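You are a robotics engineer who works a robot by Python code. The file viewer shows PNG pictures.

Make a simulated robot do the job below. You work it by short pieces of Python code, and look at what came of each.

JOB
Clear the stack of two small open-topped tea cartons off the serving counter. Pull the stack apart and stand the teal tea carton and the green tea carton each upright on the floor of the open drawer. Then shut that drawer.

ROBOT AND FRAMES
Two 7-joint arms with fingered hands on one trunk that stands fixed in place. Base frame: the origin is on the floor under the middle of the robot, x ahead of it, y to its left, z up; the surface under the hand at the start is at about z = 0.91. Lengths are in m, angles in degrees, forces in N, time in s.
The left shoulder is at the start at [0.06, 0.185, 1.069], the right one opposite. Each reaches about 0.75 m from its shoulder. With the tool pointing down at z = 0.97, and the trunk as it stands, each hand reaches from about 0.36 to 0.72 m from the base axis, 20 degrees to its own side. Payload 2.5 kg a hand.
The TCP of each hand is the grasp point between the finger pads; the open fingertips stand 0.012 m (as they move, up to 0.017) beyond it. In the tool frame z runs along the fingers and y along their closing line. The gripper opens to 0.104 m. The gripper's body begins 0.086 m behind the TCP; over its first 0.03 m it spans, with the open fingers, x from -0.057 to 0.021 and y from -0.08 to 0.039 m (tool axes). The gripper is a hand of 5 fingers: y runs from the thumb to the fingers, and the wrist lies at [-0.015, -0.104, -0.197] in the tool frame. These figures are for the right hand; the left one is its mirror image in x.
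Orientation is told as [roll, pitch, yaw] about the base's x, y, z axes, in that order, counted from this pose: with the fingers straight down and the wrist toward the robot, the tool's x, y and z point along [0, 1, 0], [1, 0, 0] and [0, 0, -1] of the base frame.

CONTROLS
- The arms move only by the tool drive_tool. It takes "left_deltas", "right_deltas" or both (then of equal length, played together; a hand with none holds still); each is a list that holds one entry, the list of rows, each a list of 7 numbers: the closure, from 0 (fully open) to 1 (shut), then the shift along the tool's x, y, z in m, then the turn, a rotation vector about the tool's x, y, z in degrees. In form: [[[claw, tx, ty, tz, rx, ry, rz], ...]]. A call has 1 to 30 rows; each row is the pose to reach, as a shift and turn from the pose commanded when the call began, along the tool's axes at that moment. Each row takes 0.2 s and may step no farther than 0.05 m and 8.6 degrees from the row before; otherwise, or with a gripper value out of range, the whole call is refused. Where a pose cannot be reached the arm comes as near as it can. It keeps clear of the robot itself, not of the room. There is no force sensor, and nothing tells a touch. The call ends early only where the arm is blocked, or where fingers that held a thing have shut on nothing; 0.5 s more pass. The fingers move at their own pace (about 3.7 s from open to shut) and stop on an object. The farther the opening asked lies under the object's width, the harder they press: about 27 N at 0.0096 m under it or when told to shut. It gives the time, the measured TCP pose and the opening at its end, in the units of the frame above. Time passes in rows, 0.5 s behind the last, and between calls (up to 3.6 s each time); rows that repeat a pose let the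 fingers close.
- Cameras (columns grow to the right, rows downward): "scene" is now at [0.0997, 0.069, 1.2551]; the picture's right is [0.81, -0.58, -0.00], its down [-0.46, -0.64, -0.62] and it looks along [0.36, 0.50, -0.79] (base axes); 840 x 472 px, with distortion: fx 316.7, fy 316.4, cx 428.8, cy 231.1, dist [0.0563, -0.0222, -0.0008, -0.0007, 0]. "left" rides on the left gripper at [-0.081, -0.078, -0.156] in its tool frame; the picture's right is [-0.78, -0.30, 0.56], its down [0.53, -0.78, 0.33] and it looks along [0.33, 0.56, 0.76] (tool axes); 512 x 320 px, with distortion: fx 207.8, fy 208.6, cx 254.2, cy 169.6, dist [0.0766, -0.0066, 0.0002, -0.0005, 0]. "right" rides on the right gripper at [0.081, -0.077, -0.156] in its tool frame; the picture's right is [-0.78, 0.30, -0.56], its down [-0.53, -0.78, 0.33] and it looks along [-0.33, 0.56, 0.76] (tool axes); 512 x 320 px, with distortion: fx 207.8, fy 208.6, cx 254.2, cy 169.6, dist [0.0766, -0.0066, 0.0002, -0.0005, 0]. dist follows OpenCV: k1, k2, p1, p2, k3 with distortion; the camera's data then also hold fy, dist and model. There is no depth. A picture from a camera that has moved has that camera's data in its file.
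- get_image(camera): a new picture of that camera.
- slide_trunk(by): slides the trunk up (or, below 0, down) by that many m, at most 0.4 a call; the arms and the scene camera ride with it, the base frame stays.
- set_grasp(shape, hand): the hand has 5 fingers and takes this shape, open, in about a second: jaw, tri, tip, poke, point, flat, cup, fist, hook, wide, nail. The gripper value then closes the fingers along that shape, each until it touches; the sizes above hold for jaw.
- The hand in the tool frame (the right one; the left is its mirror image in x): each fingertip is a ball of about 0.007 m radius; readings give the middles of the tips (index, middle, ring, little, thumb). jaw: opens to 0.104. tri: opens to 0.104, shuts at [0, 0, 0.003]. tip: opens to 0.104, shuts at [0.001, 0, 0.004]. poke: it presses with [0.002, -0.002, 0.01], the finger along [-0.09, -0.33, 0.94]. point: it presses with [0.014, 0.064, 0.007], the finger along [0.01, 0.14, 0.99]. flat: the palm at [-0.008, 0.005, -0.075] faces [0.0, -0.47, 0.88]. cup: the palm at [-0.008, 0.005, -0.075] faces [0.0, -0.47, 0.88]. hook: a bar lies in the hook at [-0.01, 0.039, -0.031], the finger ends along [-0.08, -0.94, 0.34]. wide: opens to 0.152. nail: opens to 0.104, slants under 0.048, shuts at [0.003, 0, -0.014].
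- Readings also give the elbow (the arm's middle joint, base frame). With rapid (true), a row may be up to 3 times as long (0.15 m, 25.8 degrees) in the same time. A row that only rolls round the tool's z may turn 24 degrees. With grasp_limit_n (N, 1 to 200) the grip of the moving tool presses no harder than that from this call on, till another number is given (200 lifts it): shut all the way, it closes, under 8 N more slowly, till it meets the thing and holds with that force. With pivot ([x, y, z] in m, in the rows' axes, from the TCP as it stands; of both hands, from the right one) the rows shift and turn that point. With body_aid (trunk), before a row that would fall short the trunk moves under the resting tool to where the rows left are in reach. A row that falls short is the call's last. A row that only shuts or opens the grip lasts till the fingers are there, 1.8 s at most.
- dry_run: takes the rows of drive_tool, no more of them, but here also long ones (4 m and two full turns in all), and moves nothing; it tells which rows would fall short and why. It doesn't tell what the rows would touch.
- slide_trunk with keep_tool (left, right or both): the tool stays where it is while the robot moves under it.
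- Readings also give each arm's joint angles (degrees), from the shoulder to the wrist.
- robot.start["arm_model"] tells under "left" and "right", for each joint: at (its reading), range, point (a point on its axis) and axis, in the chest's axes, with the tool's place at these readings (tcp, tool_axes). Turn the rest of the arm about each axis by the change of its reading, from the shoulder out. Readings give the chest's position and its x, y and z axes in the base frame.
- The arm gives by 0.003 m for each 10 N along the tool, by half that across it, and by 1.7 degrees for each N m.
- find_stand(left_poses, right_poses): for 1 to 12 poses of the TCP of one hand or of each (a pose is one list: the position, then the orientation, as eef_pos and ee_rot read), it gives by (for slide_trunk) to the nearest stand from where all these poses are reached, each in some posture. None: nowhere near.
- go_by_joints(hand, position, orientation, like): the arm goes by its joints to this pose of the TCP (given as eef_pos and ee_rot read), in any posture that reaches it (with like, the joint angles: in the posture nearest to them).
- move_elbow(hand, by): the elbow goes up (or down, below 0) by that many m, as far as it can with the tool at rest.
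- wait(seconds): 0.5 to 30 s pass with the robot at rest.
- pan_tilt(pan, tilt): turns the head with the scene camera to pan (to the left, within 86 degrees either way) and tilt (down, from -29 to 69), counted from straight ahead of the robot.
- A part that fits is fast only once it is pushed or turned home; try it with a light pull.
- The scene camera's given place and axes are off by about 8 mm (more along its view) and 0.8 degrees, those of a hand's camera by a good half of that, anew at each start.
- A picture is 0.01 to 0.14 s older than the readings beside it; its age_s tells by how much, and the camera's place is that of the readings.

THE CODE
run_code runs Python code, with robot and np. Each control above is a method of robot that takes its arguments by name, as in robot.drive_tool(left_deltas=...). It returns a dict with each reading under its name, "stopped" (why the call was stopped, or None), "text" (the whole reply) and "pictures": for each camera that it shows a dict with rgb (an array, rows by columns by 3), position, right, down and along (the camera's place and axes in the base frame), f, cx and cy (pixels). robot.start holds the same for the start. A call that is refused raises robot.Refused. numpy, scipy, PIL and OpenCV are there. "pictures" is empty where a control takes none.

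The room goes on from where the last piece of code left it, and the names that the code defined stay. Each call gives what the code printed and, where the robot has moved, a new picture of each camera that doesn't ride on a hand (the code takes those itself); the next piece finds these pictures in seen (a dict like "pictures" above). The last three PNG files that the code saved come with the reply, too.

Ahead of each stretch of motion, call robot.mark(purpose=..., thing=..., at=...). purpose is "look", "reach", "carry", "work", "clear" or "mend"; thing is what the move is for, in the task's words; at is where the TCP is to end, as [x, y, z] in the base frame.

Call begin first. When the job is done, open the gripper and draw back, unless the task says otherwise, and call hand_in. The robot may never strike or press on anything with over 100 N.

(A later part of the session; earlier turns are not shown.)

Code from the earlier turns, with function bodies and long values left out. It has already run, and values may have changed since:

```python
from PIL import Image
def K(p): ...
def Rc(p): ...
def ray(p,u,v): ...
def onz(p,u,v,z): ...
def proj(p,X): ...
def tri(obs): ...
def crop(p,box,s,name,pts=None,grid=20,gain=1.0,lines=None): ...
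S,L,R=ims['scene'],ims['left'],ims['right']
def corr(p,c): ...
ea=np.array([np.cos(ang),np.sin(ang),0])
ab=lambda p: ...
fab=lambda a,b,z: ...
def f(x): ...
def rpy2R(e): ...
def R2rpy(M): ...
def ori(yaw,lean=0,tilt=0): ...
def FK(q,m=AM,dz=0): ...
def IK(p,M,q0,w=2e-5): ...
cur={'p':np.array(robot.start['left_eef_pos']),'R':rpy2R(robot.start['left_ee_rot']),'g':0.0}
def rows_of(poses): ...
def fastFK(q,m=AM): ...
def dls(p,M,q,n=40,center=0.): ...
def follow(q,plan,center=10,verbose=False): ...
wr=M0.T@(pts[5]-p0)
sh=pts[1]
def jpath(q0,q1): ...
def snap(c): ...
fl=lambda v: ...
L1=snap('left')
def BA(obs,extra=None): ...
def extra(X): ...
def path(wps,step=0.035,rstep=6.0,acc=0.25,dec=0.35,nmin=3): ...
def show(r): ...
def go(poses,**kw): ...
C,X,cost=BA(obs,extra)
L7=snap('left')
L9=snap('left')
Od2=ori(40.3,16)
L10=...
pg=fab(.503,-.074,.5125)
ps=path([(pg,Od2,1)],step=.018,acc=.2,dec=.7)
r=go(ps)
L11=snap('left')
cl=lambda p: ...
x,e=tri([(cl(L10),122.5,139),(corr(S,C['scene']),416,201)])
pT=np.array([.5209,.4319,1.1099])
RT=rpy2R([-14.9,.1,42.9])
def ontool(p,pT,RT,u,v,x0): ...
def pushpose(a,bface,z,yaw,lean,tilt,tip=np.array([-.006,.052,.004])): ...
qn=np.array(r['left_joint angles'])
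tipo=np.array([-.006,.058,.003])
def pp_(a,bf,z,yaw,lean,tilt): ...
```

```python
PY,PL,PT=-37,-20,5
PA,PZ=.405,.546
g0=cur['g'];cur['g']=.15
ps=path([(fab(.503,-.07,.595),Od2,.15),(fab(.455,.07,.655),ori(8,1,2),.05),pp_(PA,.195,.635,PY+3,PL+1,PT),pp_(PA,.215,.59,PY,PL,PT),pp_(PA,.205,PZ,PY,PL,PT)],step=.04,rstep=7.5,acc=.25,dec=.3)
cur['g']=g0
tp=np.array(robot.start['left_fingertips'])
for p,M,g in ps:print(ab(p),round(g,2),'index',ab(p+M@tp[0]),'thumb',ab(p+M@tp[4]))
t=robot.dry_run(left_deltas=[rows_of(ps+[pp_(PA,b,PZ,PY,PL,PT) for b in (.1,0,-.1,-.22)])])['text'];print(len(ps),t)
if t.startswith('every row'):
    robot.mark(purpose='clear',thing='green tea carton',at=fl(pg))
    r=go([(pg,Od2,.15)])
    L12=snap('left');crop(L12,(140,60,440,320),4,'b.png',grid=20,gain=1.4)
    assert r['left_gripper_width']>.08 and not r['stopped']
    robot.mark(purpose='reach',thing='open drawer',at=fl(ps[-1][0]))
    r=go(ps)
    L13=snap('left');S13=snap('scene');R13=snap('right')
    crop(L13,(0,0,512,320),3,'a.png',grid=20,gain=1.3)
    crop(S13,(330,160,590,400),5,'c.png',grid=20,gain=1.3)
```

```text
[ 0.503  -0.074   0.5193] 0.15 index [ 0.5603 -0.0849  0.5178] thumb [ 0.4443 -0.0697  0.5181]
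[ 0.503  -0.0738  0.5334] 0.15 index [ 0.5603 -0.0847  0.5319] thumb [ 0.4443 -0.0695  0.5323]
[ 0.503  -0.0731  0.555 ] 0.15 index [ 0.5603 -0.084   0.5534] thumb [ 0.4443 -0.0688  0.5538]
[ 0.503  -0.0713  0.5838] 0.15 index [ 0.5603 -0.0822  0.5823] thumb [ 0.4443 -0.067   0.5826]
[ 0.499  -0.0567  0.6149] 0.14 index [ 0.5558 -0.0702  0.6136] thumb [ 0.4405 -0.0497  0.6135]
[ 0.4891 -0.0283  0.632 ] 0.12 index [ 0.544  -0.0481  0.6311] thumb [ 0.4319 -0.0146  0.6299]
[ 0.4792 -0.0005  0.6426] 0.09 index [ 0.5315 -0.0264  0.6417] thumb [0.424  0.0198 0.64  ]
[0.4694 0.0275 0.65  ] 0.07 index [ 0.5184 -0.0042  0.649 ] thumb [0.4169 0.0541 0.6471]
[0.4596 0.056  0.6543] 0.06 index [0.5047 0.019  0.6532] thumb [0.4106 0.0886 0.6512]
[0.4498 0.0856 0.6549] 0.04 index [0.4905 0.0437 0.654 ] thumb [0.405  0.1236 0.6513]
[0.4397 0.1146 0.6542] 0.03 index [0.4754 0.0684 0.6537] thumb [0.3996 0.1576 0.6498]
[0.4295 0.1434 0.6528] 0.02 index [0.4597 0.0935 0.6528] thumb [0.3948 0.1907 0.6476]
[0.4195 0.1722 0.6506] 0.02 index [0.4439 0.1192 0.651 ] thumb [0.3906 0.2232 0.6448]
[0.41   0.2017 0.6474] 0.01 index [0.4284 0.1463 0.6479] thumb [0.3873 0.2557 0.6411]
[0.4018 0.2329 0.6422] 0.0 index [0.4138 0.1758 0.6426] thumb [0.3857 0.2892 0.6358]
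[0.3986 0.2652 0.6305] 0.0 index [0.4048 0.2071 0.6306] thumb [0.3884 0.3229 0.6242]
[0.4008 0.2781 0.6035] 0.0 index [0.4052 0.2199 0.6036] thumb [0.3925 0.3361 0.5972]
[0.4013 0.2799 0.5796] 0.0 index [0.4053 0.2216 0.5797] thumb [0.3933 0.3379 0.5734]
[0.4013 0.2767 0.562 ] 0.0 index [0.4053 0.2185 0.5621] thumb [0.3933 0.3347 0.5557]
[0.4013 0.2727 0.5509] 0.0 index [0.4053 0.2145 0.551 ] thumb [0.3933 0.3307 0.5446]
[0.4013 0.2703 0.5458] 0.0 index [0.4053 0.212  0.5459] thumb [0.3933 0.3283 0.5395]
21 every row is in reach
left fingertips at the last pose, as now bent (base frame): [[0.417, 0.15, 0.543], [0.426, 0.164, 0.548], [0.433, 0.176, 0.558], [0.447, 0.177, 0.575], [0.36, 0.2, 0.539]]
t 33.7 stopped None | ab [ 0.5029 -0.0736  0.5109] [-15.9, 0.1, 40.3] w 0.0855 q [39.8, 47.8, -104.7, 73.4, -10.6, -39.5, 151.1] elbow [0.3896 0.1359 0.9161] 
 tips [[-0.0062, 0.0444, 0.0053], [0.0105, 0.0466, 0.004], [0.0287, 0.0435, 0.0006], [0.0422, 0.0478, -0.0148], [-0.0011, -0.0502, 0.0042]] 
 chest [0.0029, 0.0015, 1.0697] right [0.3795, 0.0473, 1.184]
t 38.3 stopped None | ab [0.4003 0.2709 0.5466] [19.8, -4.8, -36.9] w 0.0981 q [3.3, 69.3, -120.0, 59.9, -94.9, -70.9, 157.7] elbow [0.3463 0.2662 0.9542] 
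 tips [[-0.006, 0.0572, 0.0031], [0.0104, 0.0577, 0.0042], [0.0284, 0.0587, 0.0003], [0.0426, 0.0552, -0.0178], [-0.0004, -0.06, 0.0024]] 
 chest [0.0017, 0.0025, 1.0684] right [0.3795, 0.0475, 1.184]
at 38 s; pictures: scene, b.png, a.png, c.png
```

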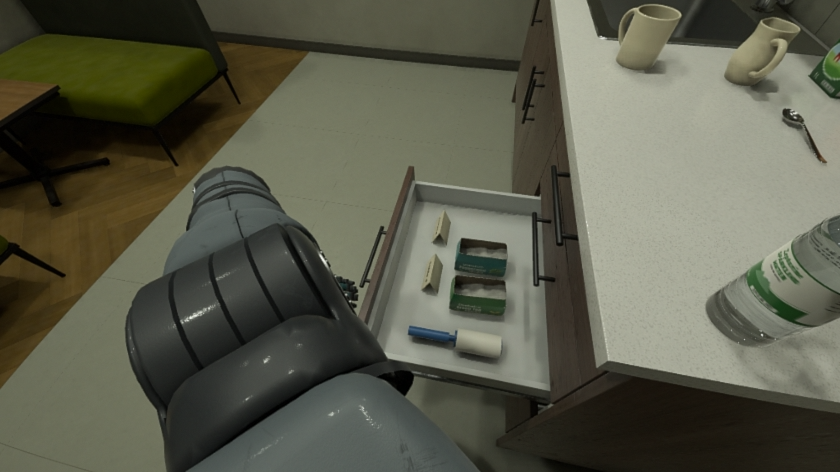

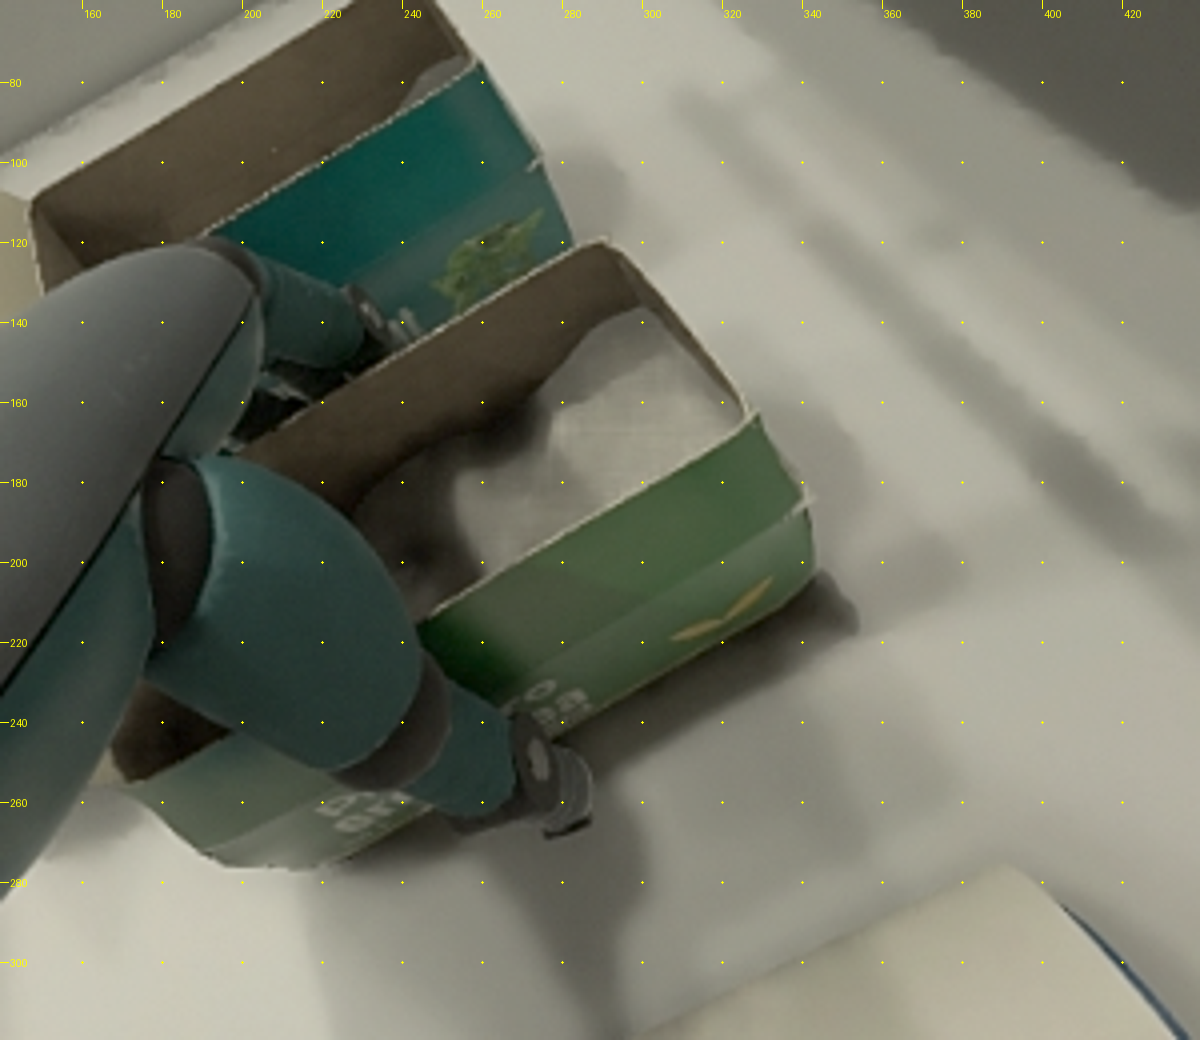

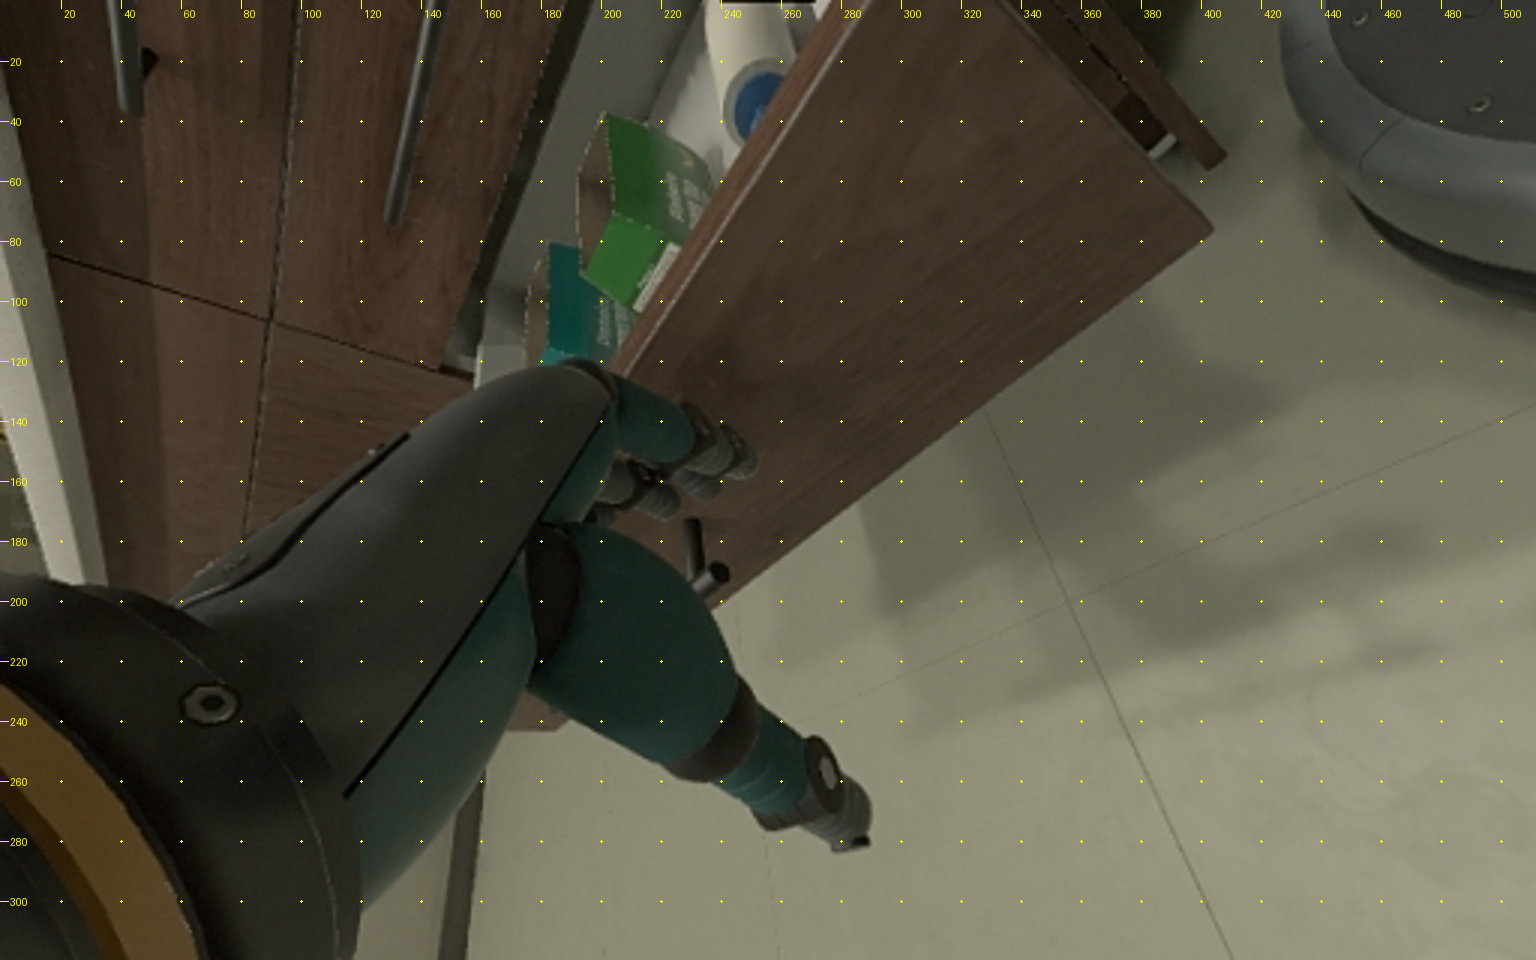

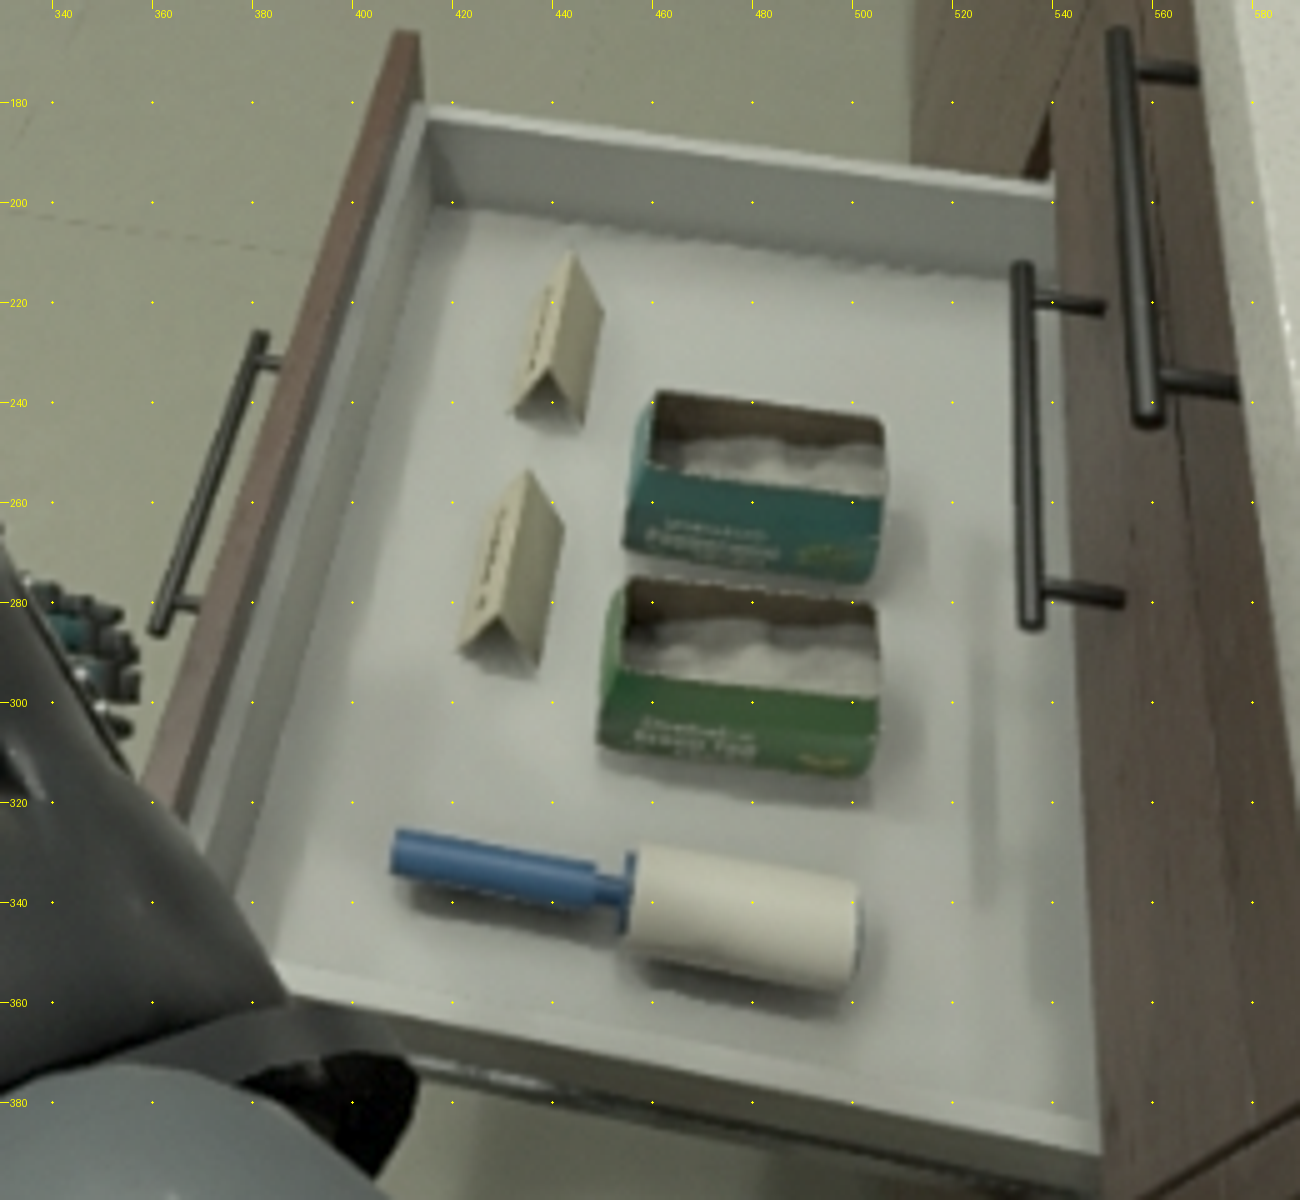

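```python
crop(L13,(200,150,280,220),10,'a.png',grid=10,gain=1.8,pts=proj(cl(L13),[X['h3n'],X['h3pn']]))
crop(L13,(20,0,260,140),6,'b.png',grid=10,gain=1.8,pts=proj(cl(L13),[X['h1f'],X['h2f'],fab(.873,-.2135,.587),fab(.873,-.2135,.731)]))
print('h2n',proj(cl(L10),X['h2n']))
x,e=tri([(cl(L10),444,61),(corr(S,C['scene']),535.7,284.5),(cl(L),346.8,154.3),(corr(R,C['right']),108.3,190)]);print(ab(x),e)
x,e=tri([(cl(L13),239.3,190),(corr(S,C['scene']),361,286.5),(cl(L),324,279)]);print('h3n',ab(x),e)
def ona(p,u,v,a0):
    o,d=ray(p,u,v);return o+d*(a0-o@ea)/(d@ea)
print('post base',ab(ona(cl(L13),230.5,173.3,.4925)),'front low corner',ab(ona(cl(L13),404,76,.2745)))
print('post2 base',ab(onz(corr(S13,C['scene']),553.8,279,.658)),ab(onz(corr(S13,C['scene']),550,221,.658)))
```

```text
h2n [[443.169   65.4536]]
[ 0.4726 -0.1756  0.6605] [array([2.1, 0.3]), array([ 0.3, -0.2]), array([-0.3,  0.3]), array([0.2, 0.1])]
h3n [0.4723 0.2234 0.5149] [array([-0.1,  0.4]), array([-0.2, -0.2]), array([ 0.3, -0.2])]
post base [0.4925 0.1849 0.5131] front low corner [0.2745 0.1878 0.4506]
post2 base [ 0.4934 -0.212   0.658 ] [ 0.6519 -0.212   0.658 ]
at 38 s; pictures: a.png, b.png
```

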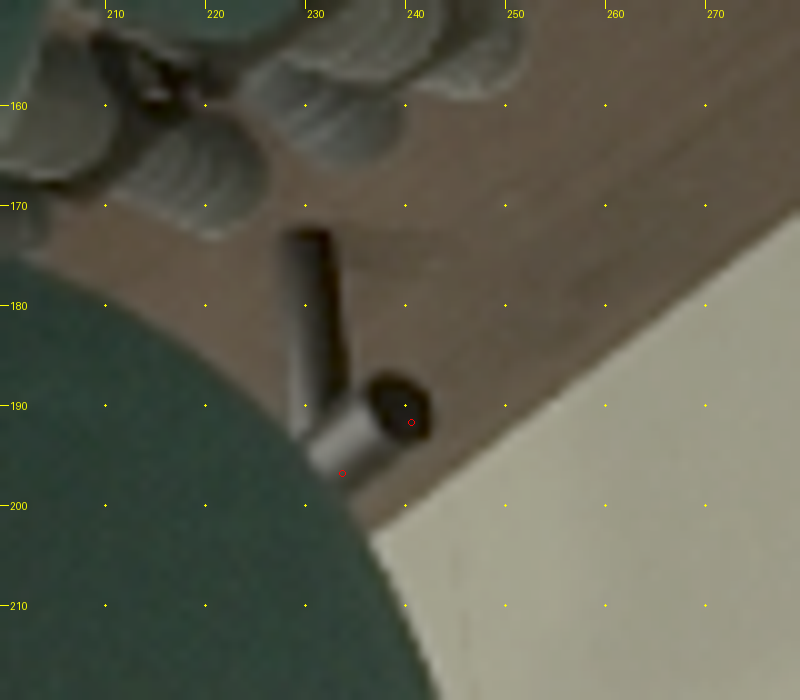

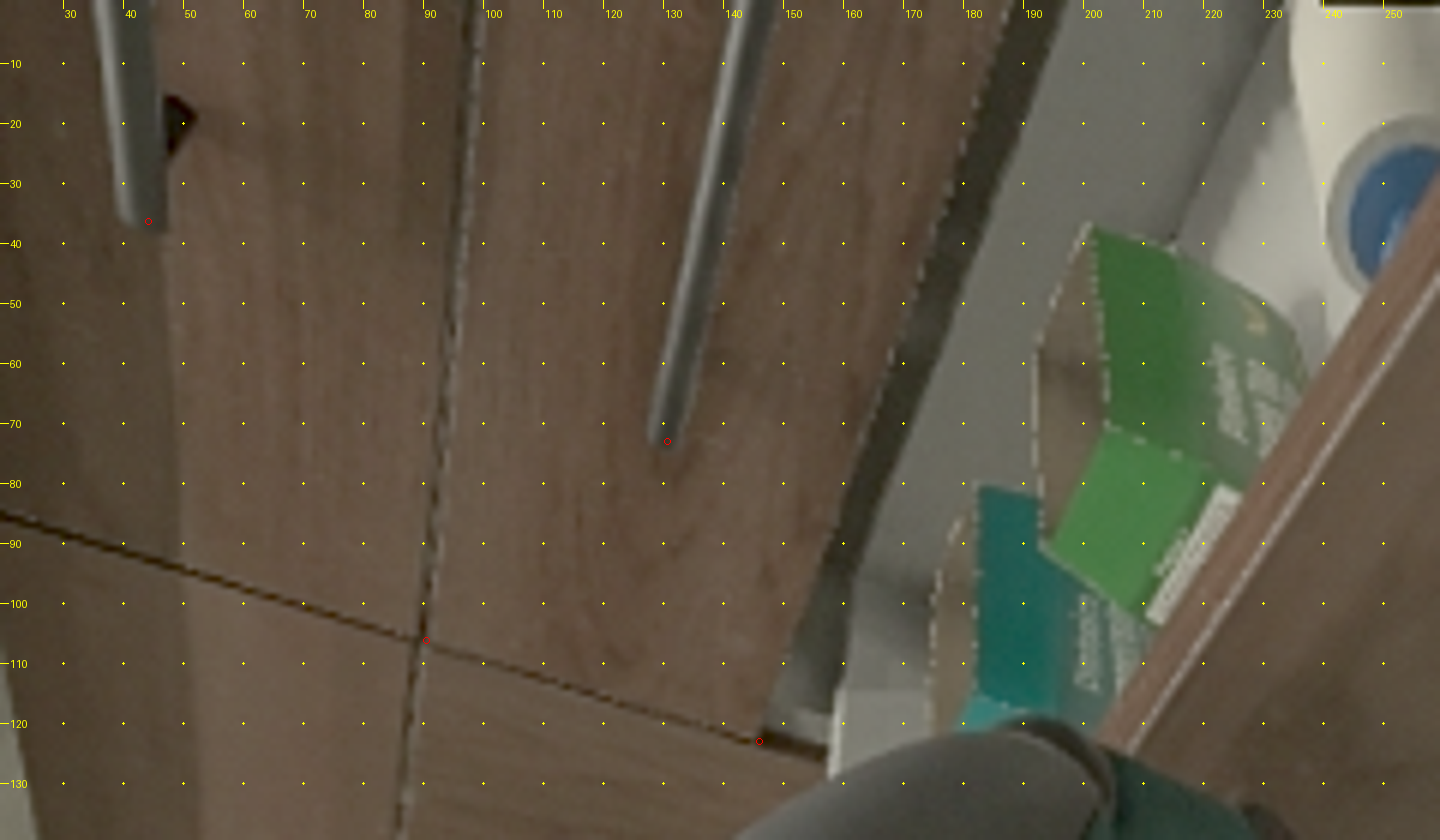

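```python
pe=pp_(PA-.003,-.215,PZ,-41,PL,PT)
ps=path([pe],step=.0215,acc=.3,dec=.35);print(len(ps),np.round([ab(p[0])[1] for p in ps],3))
t=robot.dry_run(left_deltas=[rows_of(ps)])['text'];print(t)
if t.startswith('every row'):
    robot.mark(purpose='work',thing='open drawer',at=fl(pe[0]))
    r=go(ps)
    L14=snap('left');S14=snap('scene');R14=snap('right')
    crop(L14,(0,0,512,320),3,'a.png',grid=20,gain=1.6)
    crop(S14,(440,160,620,440),5,'b.png',grid=20,gain=1.5)
    crop(R14,(20,80,180,300),5,'c.png',grid=20,gain=1.4)
```

```text
28 [ 0.268  0.262  0.255  0.245  0.232  0.217  0.199  0.179  0.158  0.137  0.116  0.095  0.074  0.053  0.032  0.011 -0.01  -0.031 -0.052 -0.071 -0.089
 -0.104 -0.117 -0.128 -0.136 -0.143 -0.147 -0.15 ]
every row is in reach
left fingertips at the last pose, as now bent (base frame): [[0.431, 0.136, 0.546], [0.442, 0.148, 0.551], [0.452, 0.159, 0.559], [0.453, 0.169, 0.582], [0.346, 0.217, 0.539]]
t 44.3 stopped None | ab [ 0.4036 -0.1472  0.5473] [19.8, -5.0, -40.8] w 0.1027 q [42.1, 47.3, -106.7, 90.8, -30.0, -35.6, 81.7] elbow [0.3962 0.1299 0.9204] 
 tips [[-0.006, 0.0572, 0.0031], [0.0111, 0.0572, 0.0053], [0.0284, 0.0587, 0.0003], [0.043, 0.0554, -0.0184], [-0.0004, -0.06, 0.0024]] 
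 chest [0.0017, 0.0013, 1.0684] right [0.3794, 0.0477, 1.1838]
at 44 s; pictures: scene, a.png, b.png, c.png
```

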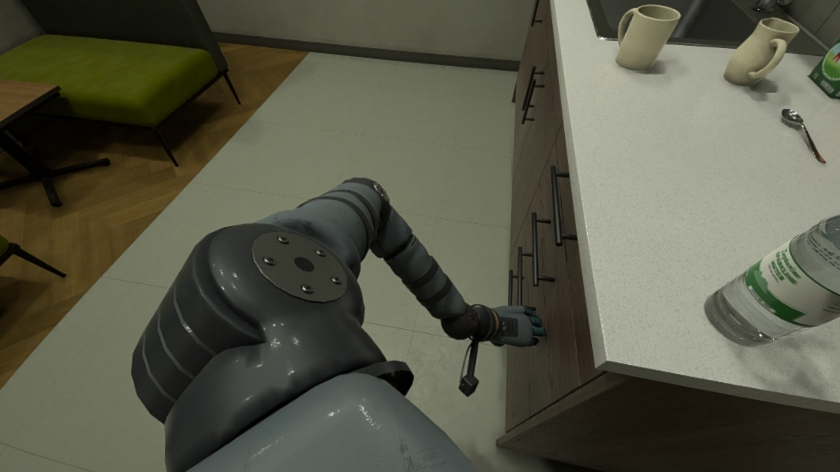

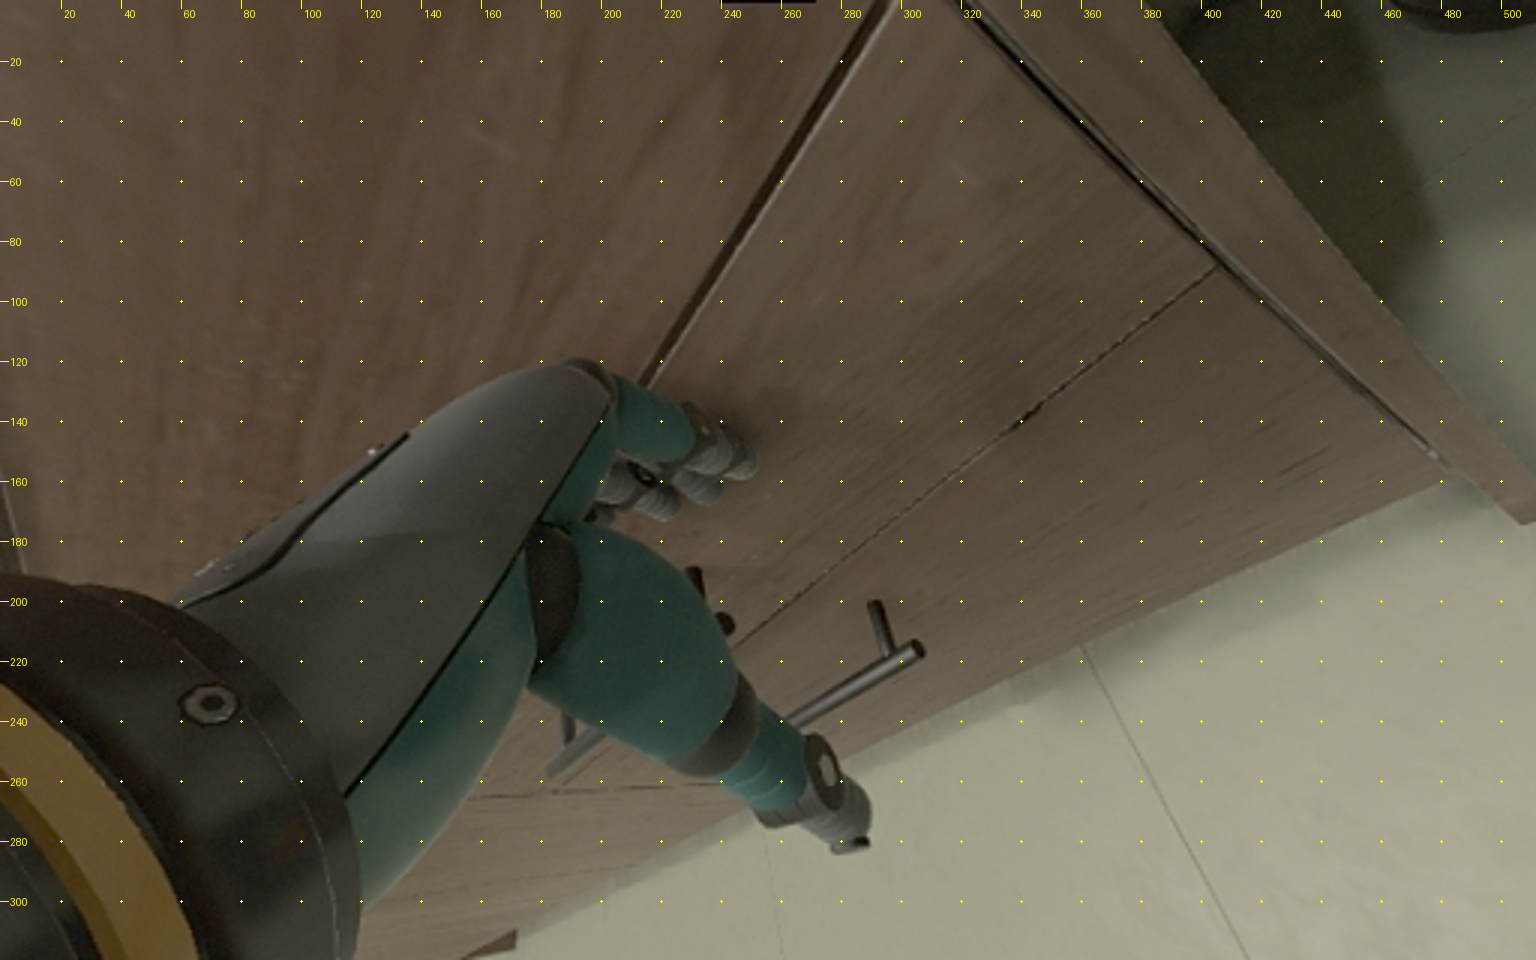

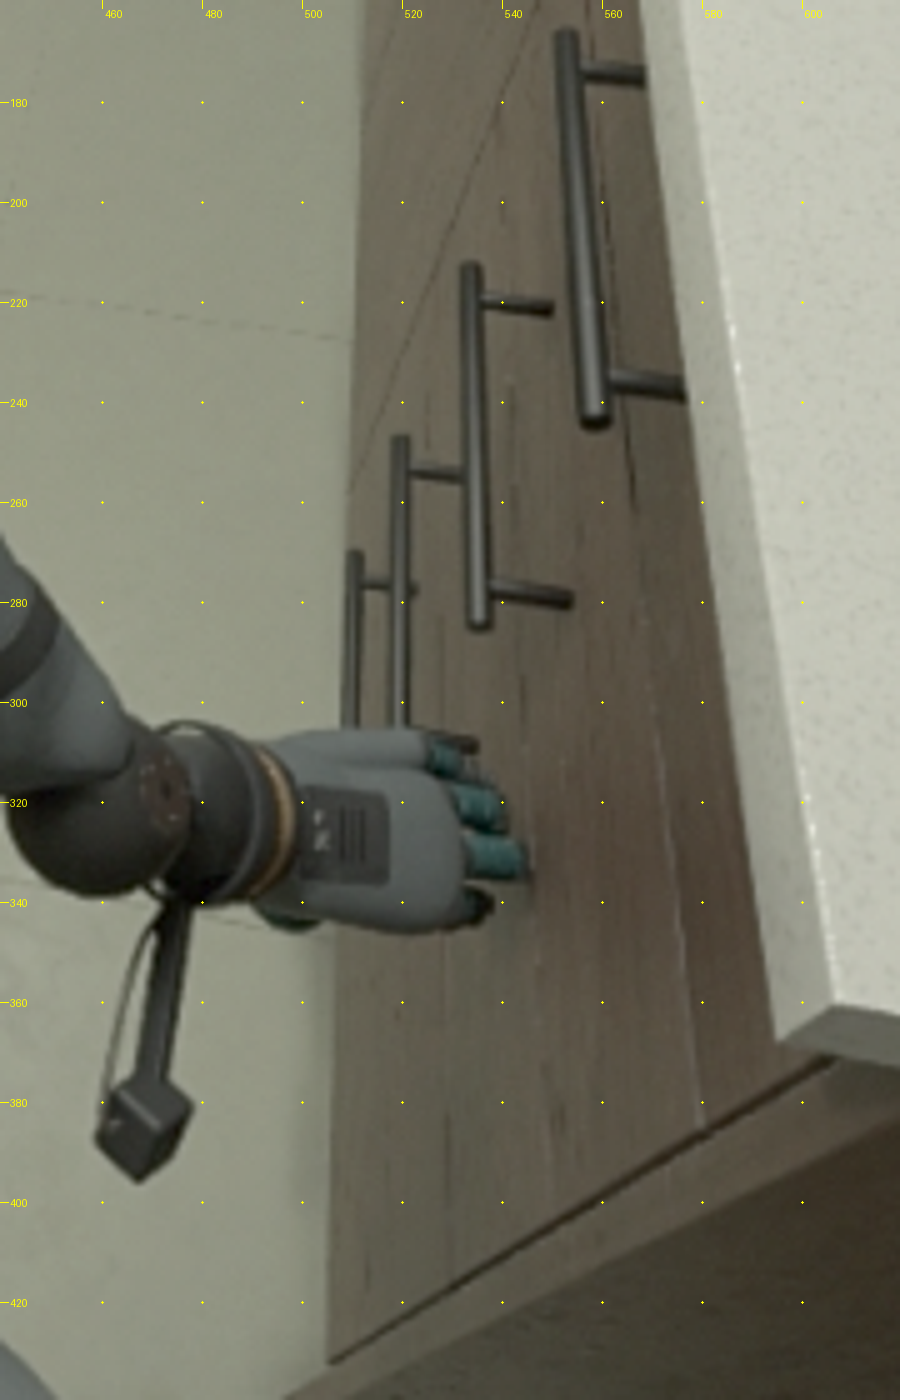

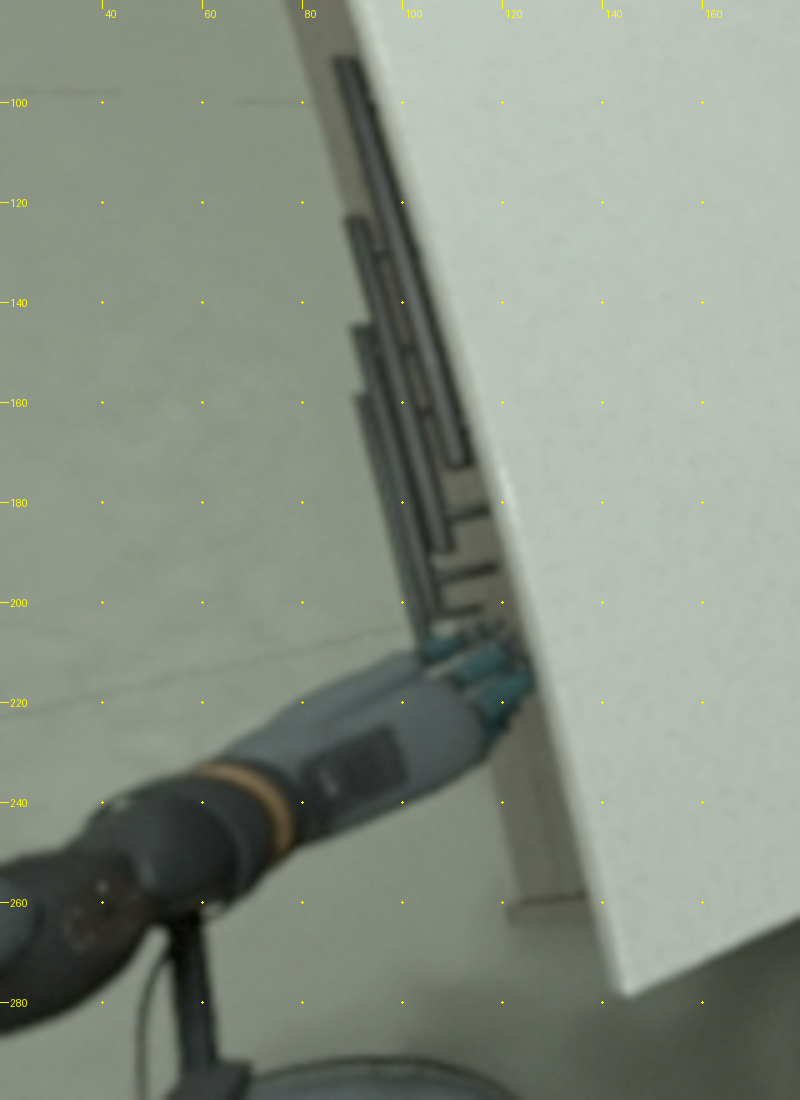

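```python
pb=fab(.41,.0,.63)
ps=path([(fab(.402,-.10,.553),cur['R'],0),(pb,cur['R'],0)],step=.035)
t=robot.dry_run(left_deltas=[rows_of(ps)])['text'];print(t)
if t.startswith('every row'):
    robot.mark(purpose='clear',thing='drawer',at=fl(pb))
    r=go(ps)
    L15=snap('left');S15=snap('scene');R15=snap('right')
    S15c=corr(S15,C['scene'])
    exp=[fab(a_,-.1758,z_) for a_ in (.473,.673) for z_ in (.8037,.658,.5125)]
    crop(S15,(470,150,630,440),5,'b.png',grid=20,gain=1.5,pts=proj(S15c,exp))
    crop(L15,(0,0,512,320),2,'a.png',grid=0,gain=1.5)
    Image.fromarray(np.hstack([R['rgb'],R15['rgb']])).resize((1536,480)).save('c.png')
```

```text
every row is in reach
left fingertips at the last pose, as now bent (base frame): [[0.331, 0.248, 0.63], [0.342, 0.261, 0.634], [0.352, 0.271, 0.644], [0.354, 0.28, 0.666], [0.247, 0.328, 0.623]]
t 46.2 stopped None | ab [ 0.409  -0.0006  0.6307] [19.9, -4.9, -40.8] w 0.1028 q [36.9, 82.5, -106.2, 116.5, -51.3, -30.5, 92.1] elbow [0.3773 0.2567 1.0199] 
 tips [[-0.006, 0.0572, 0.0031], [0.0105, 0.0596, 0.004], [0.0284, 0.0587, 0.0003], [0.043, 0.0554, -0.0184], [-0.0004, -0.06, 0.0024]] 
 chest [0.0018, 0.0016, 1.068] right [0.3797, 0.0475, 1.1837]
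at 46 s; pictures: scene, b.png, a.png, c.png
```

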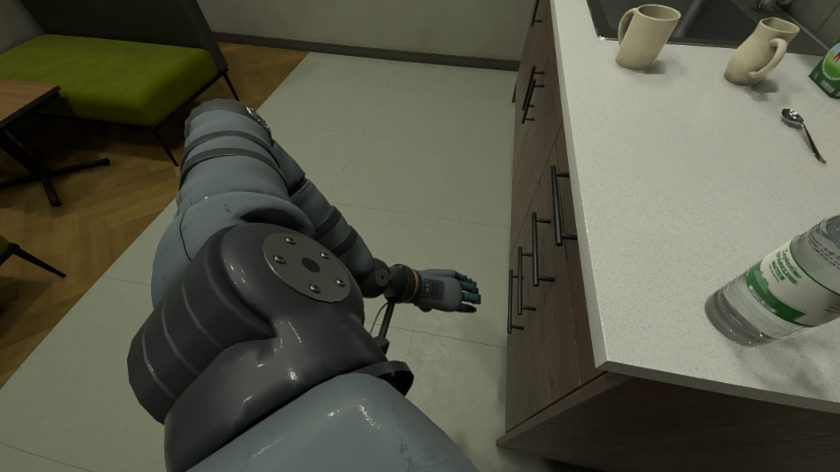

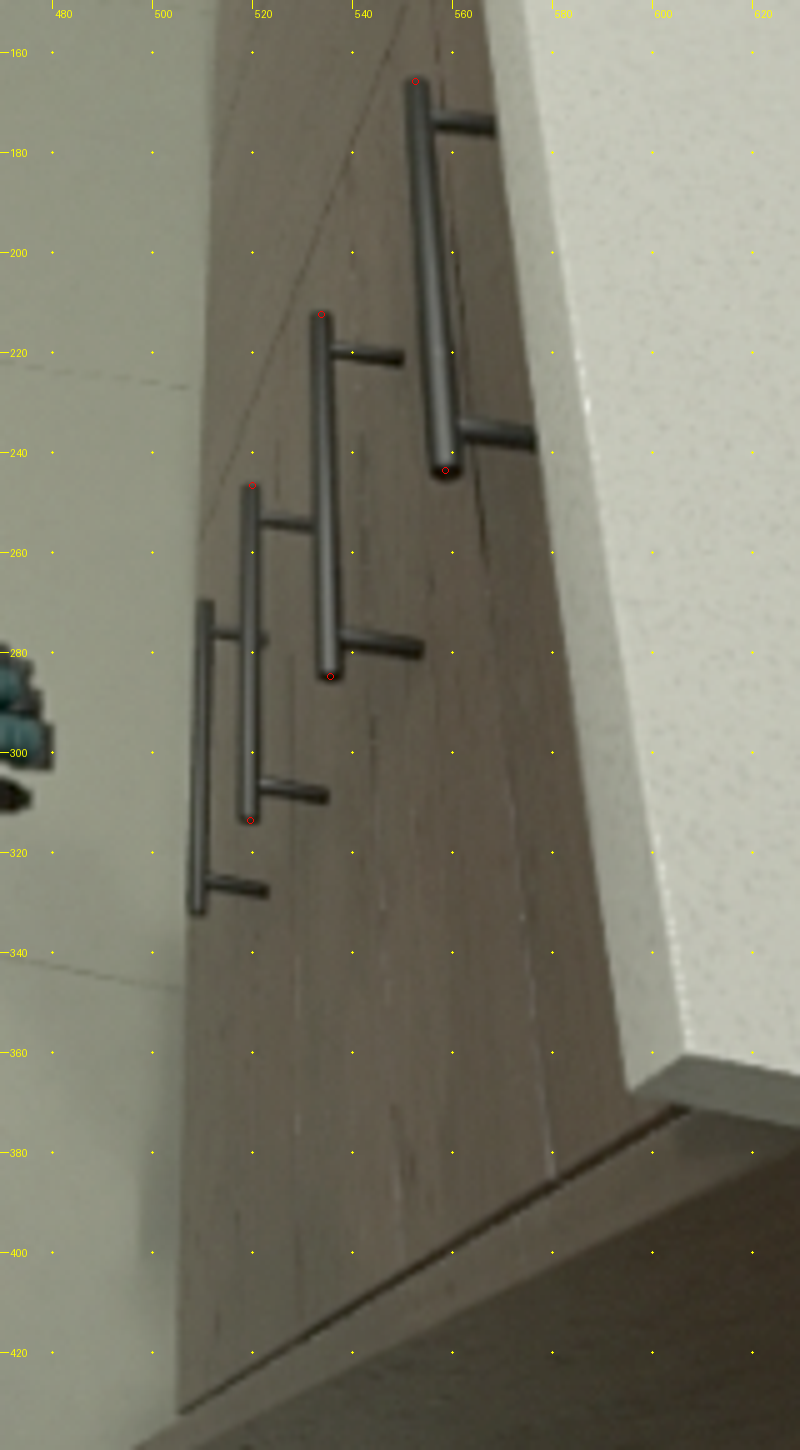

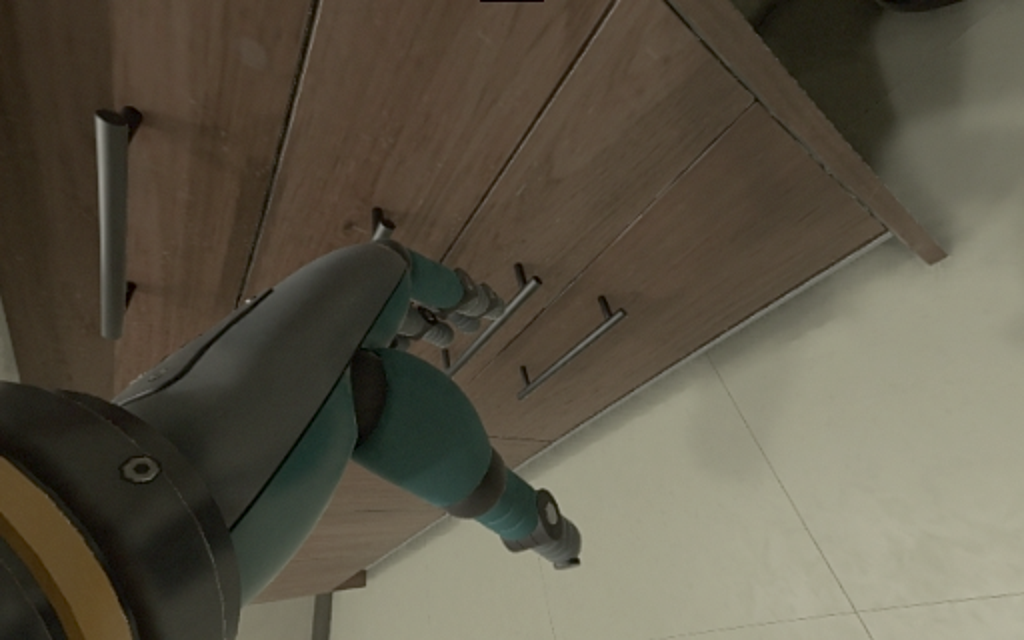

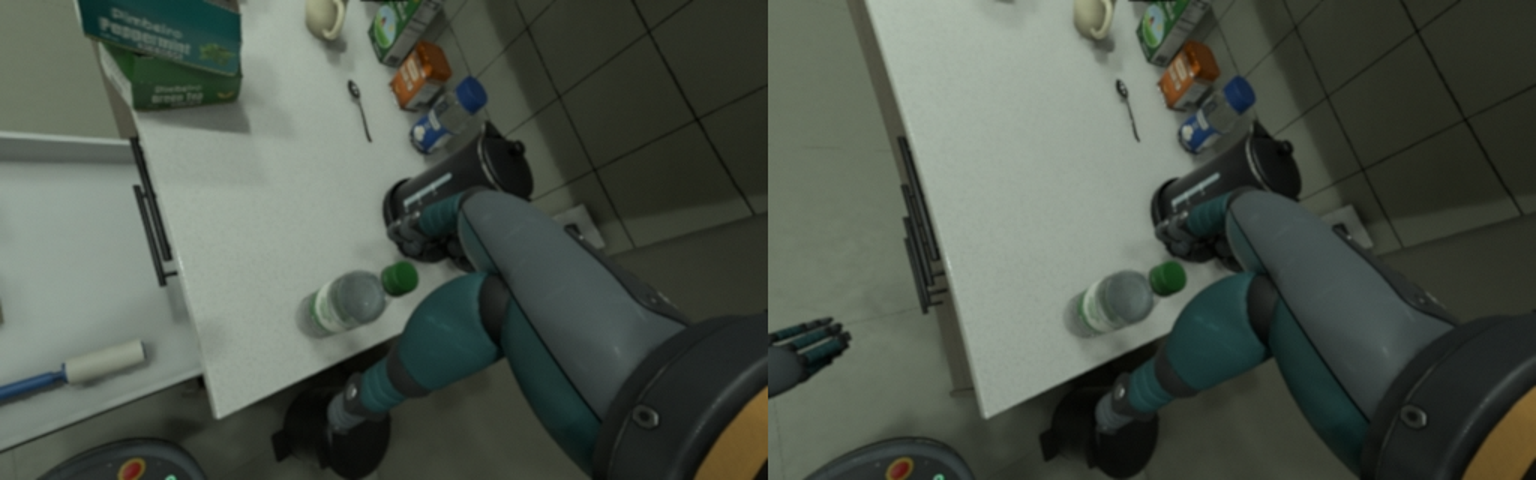

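Request:
hand_in()

```text
Handed in.
```

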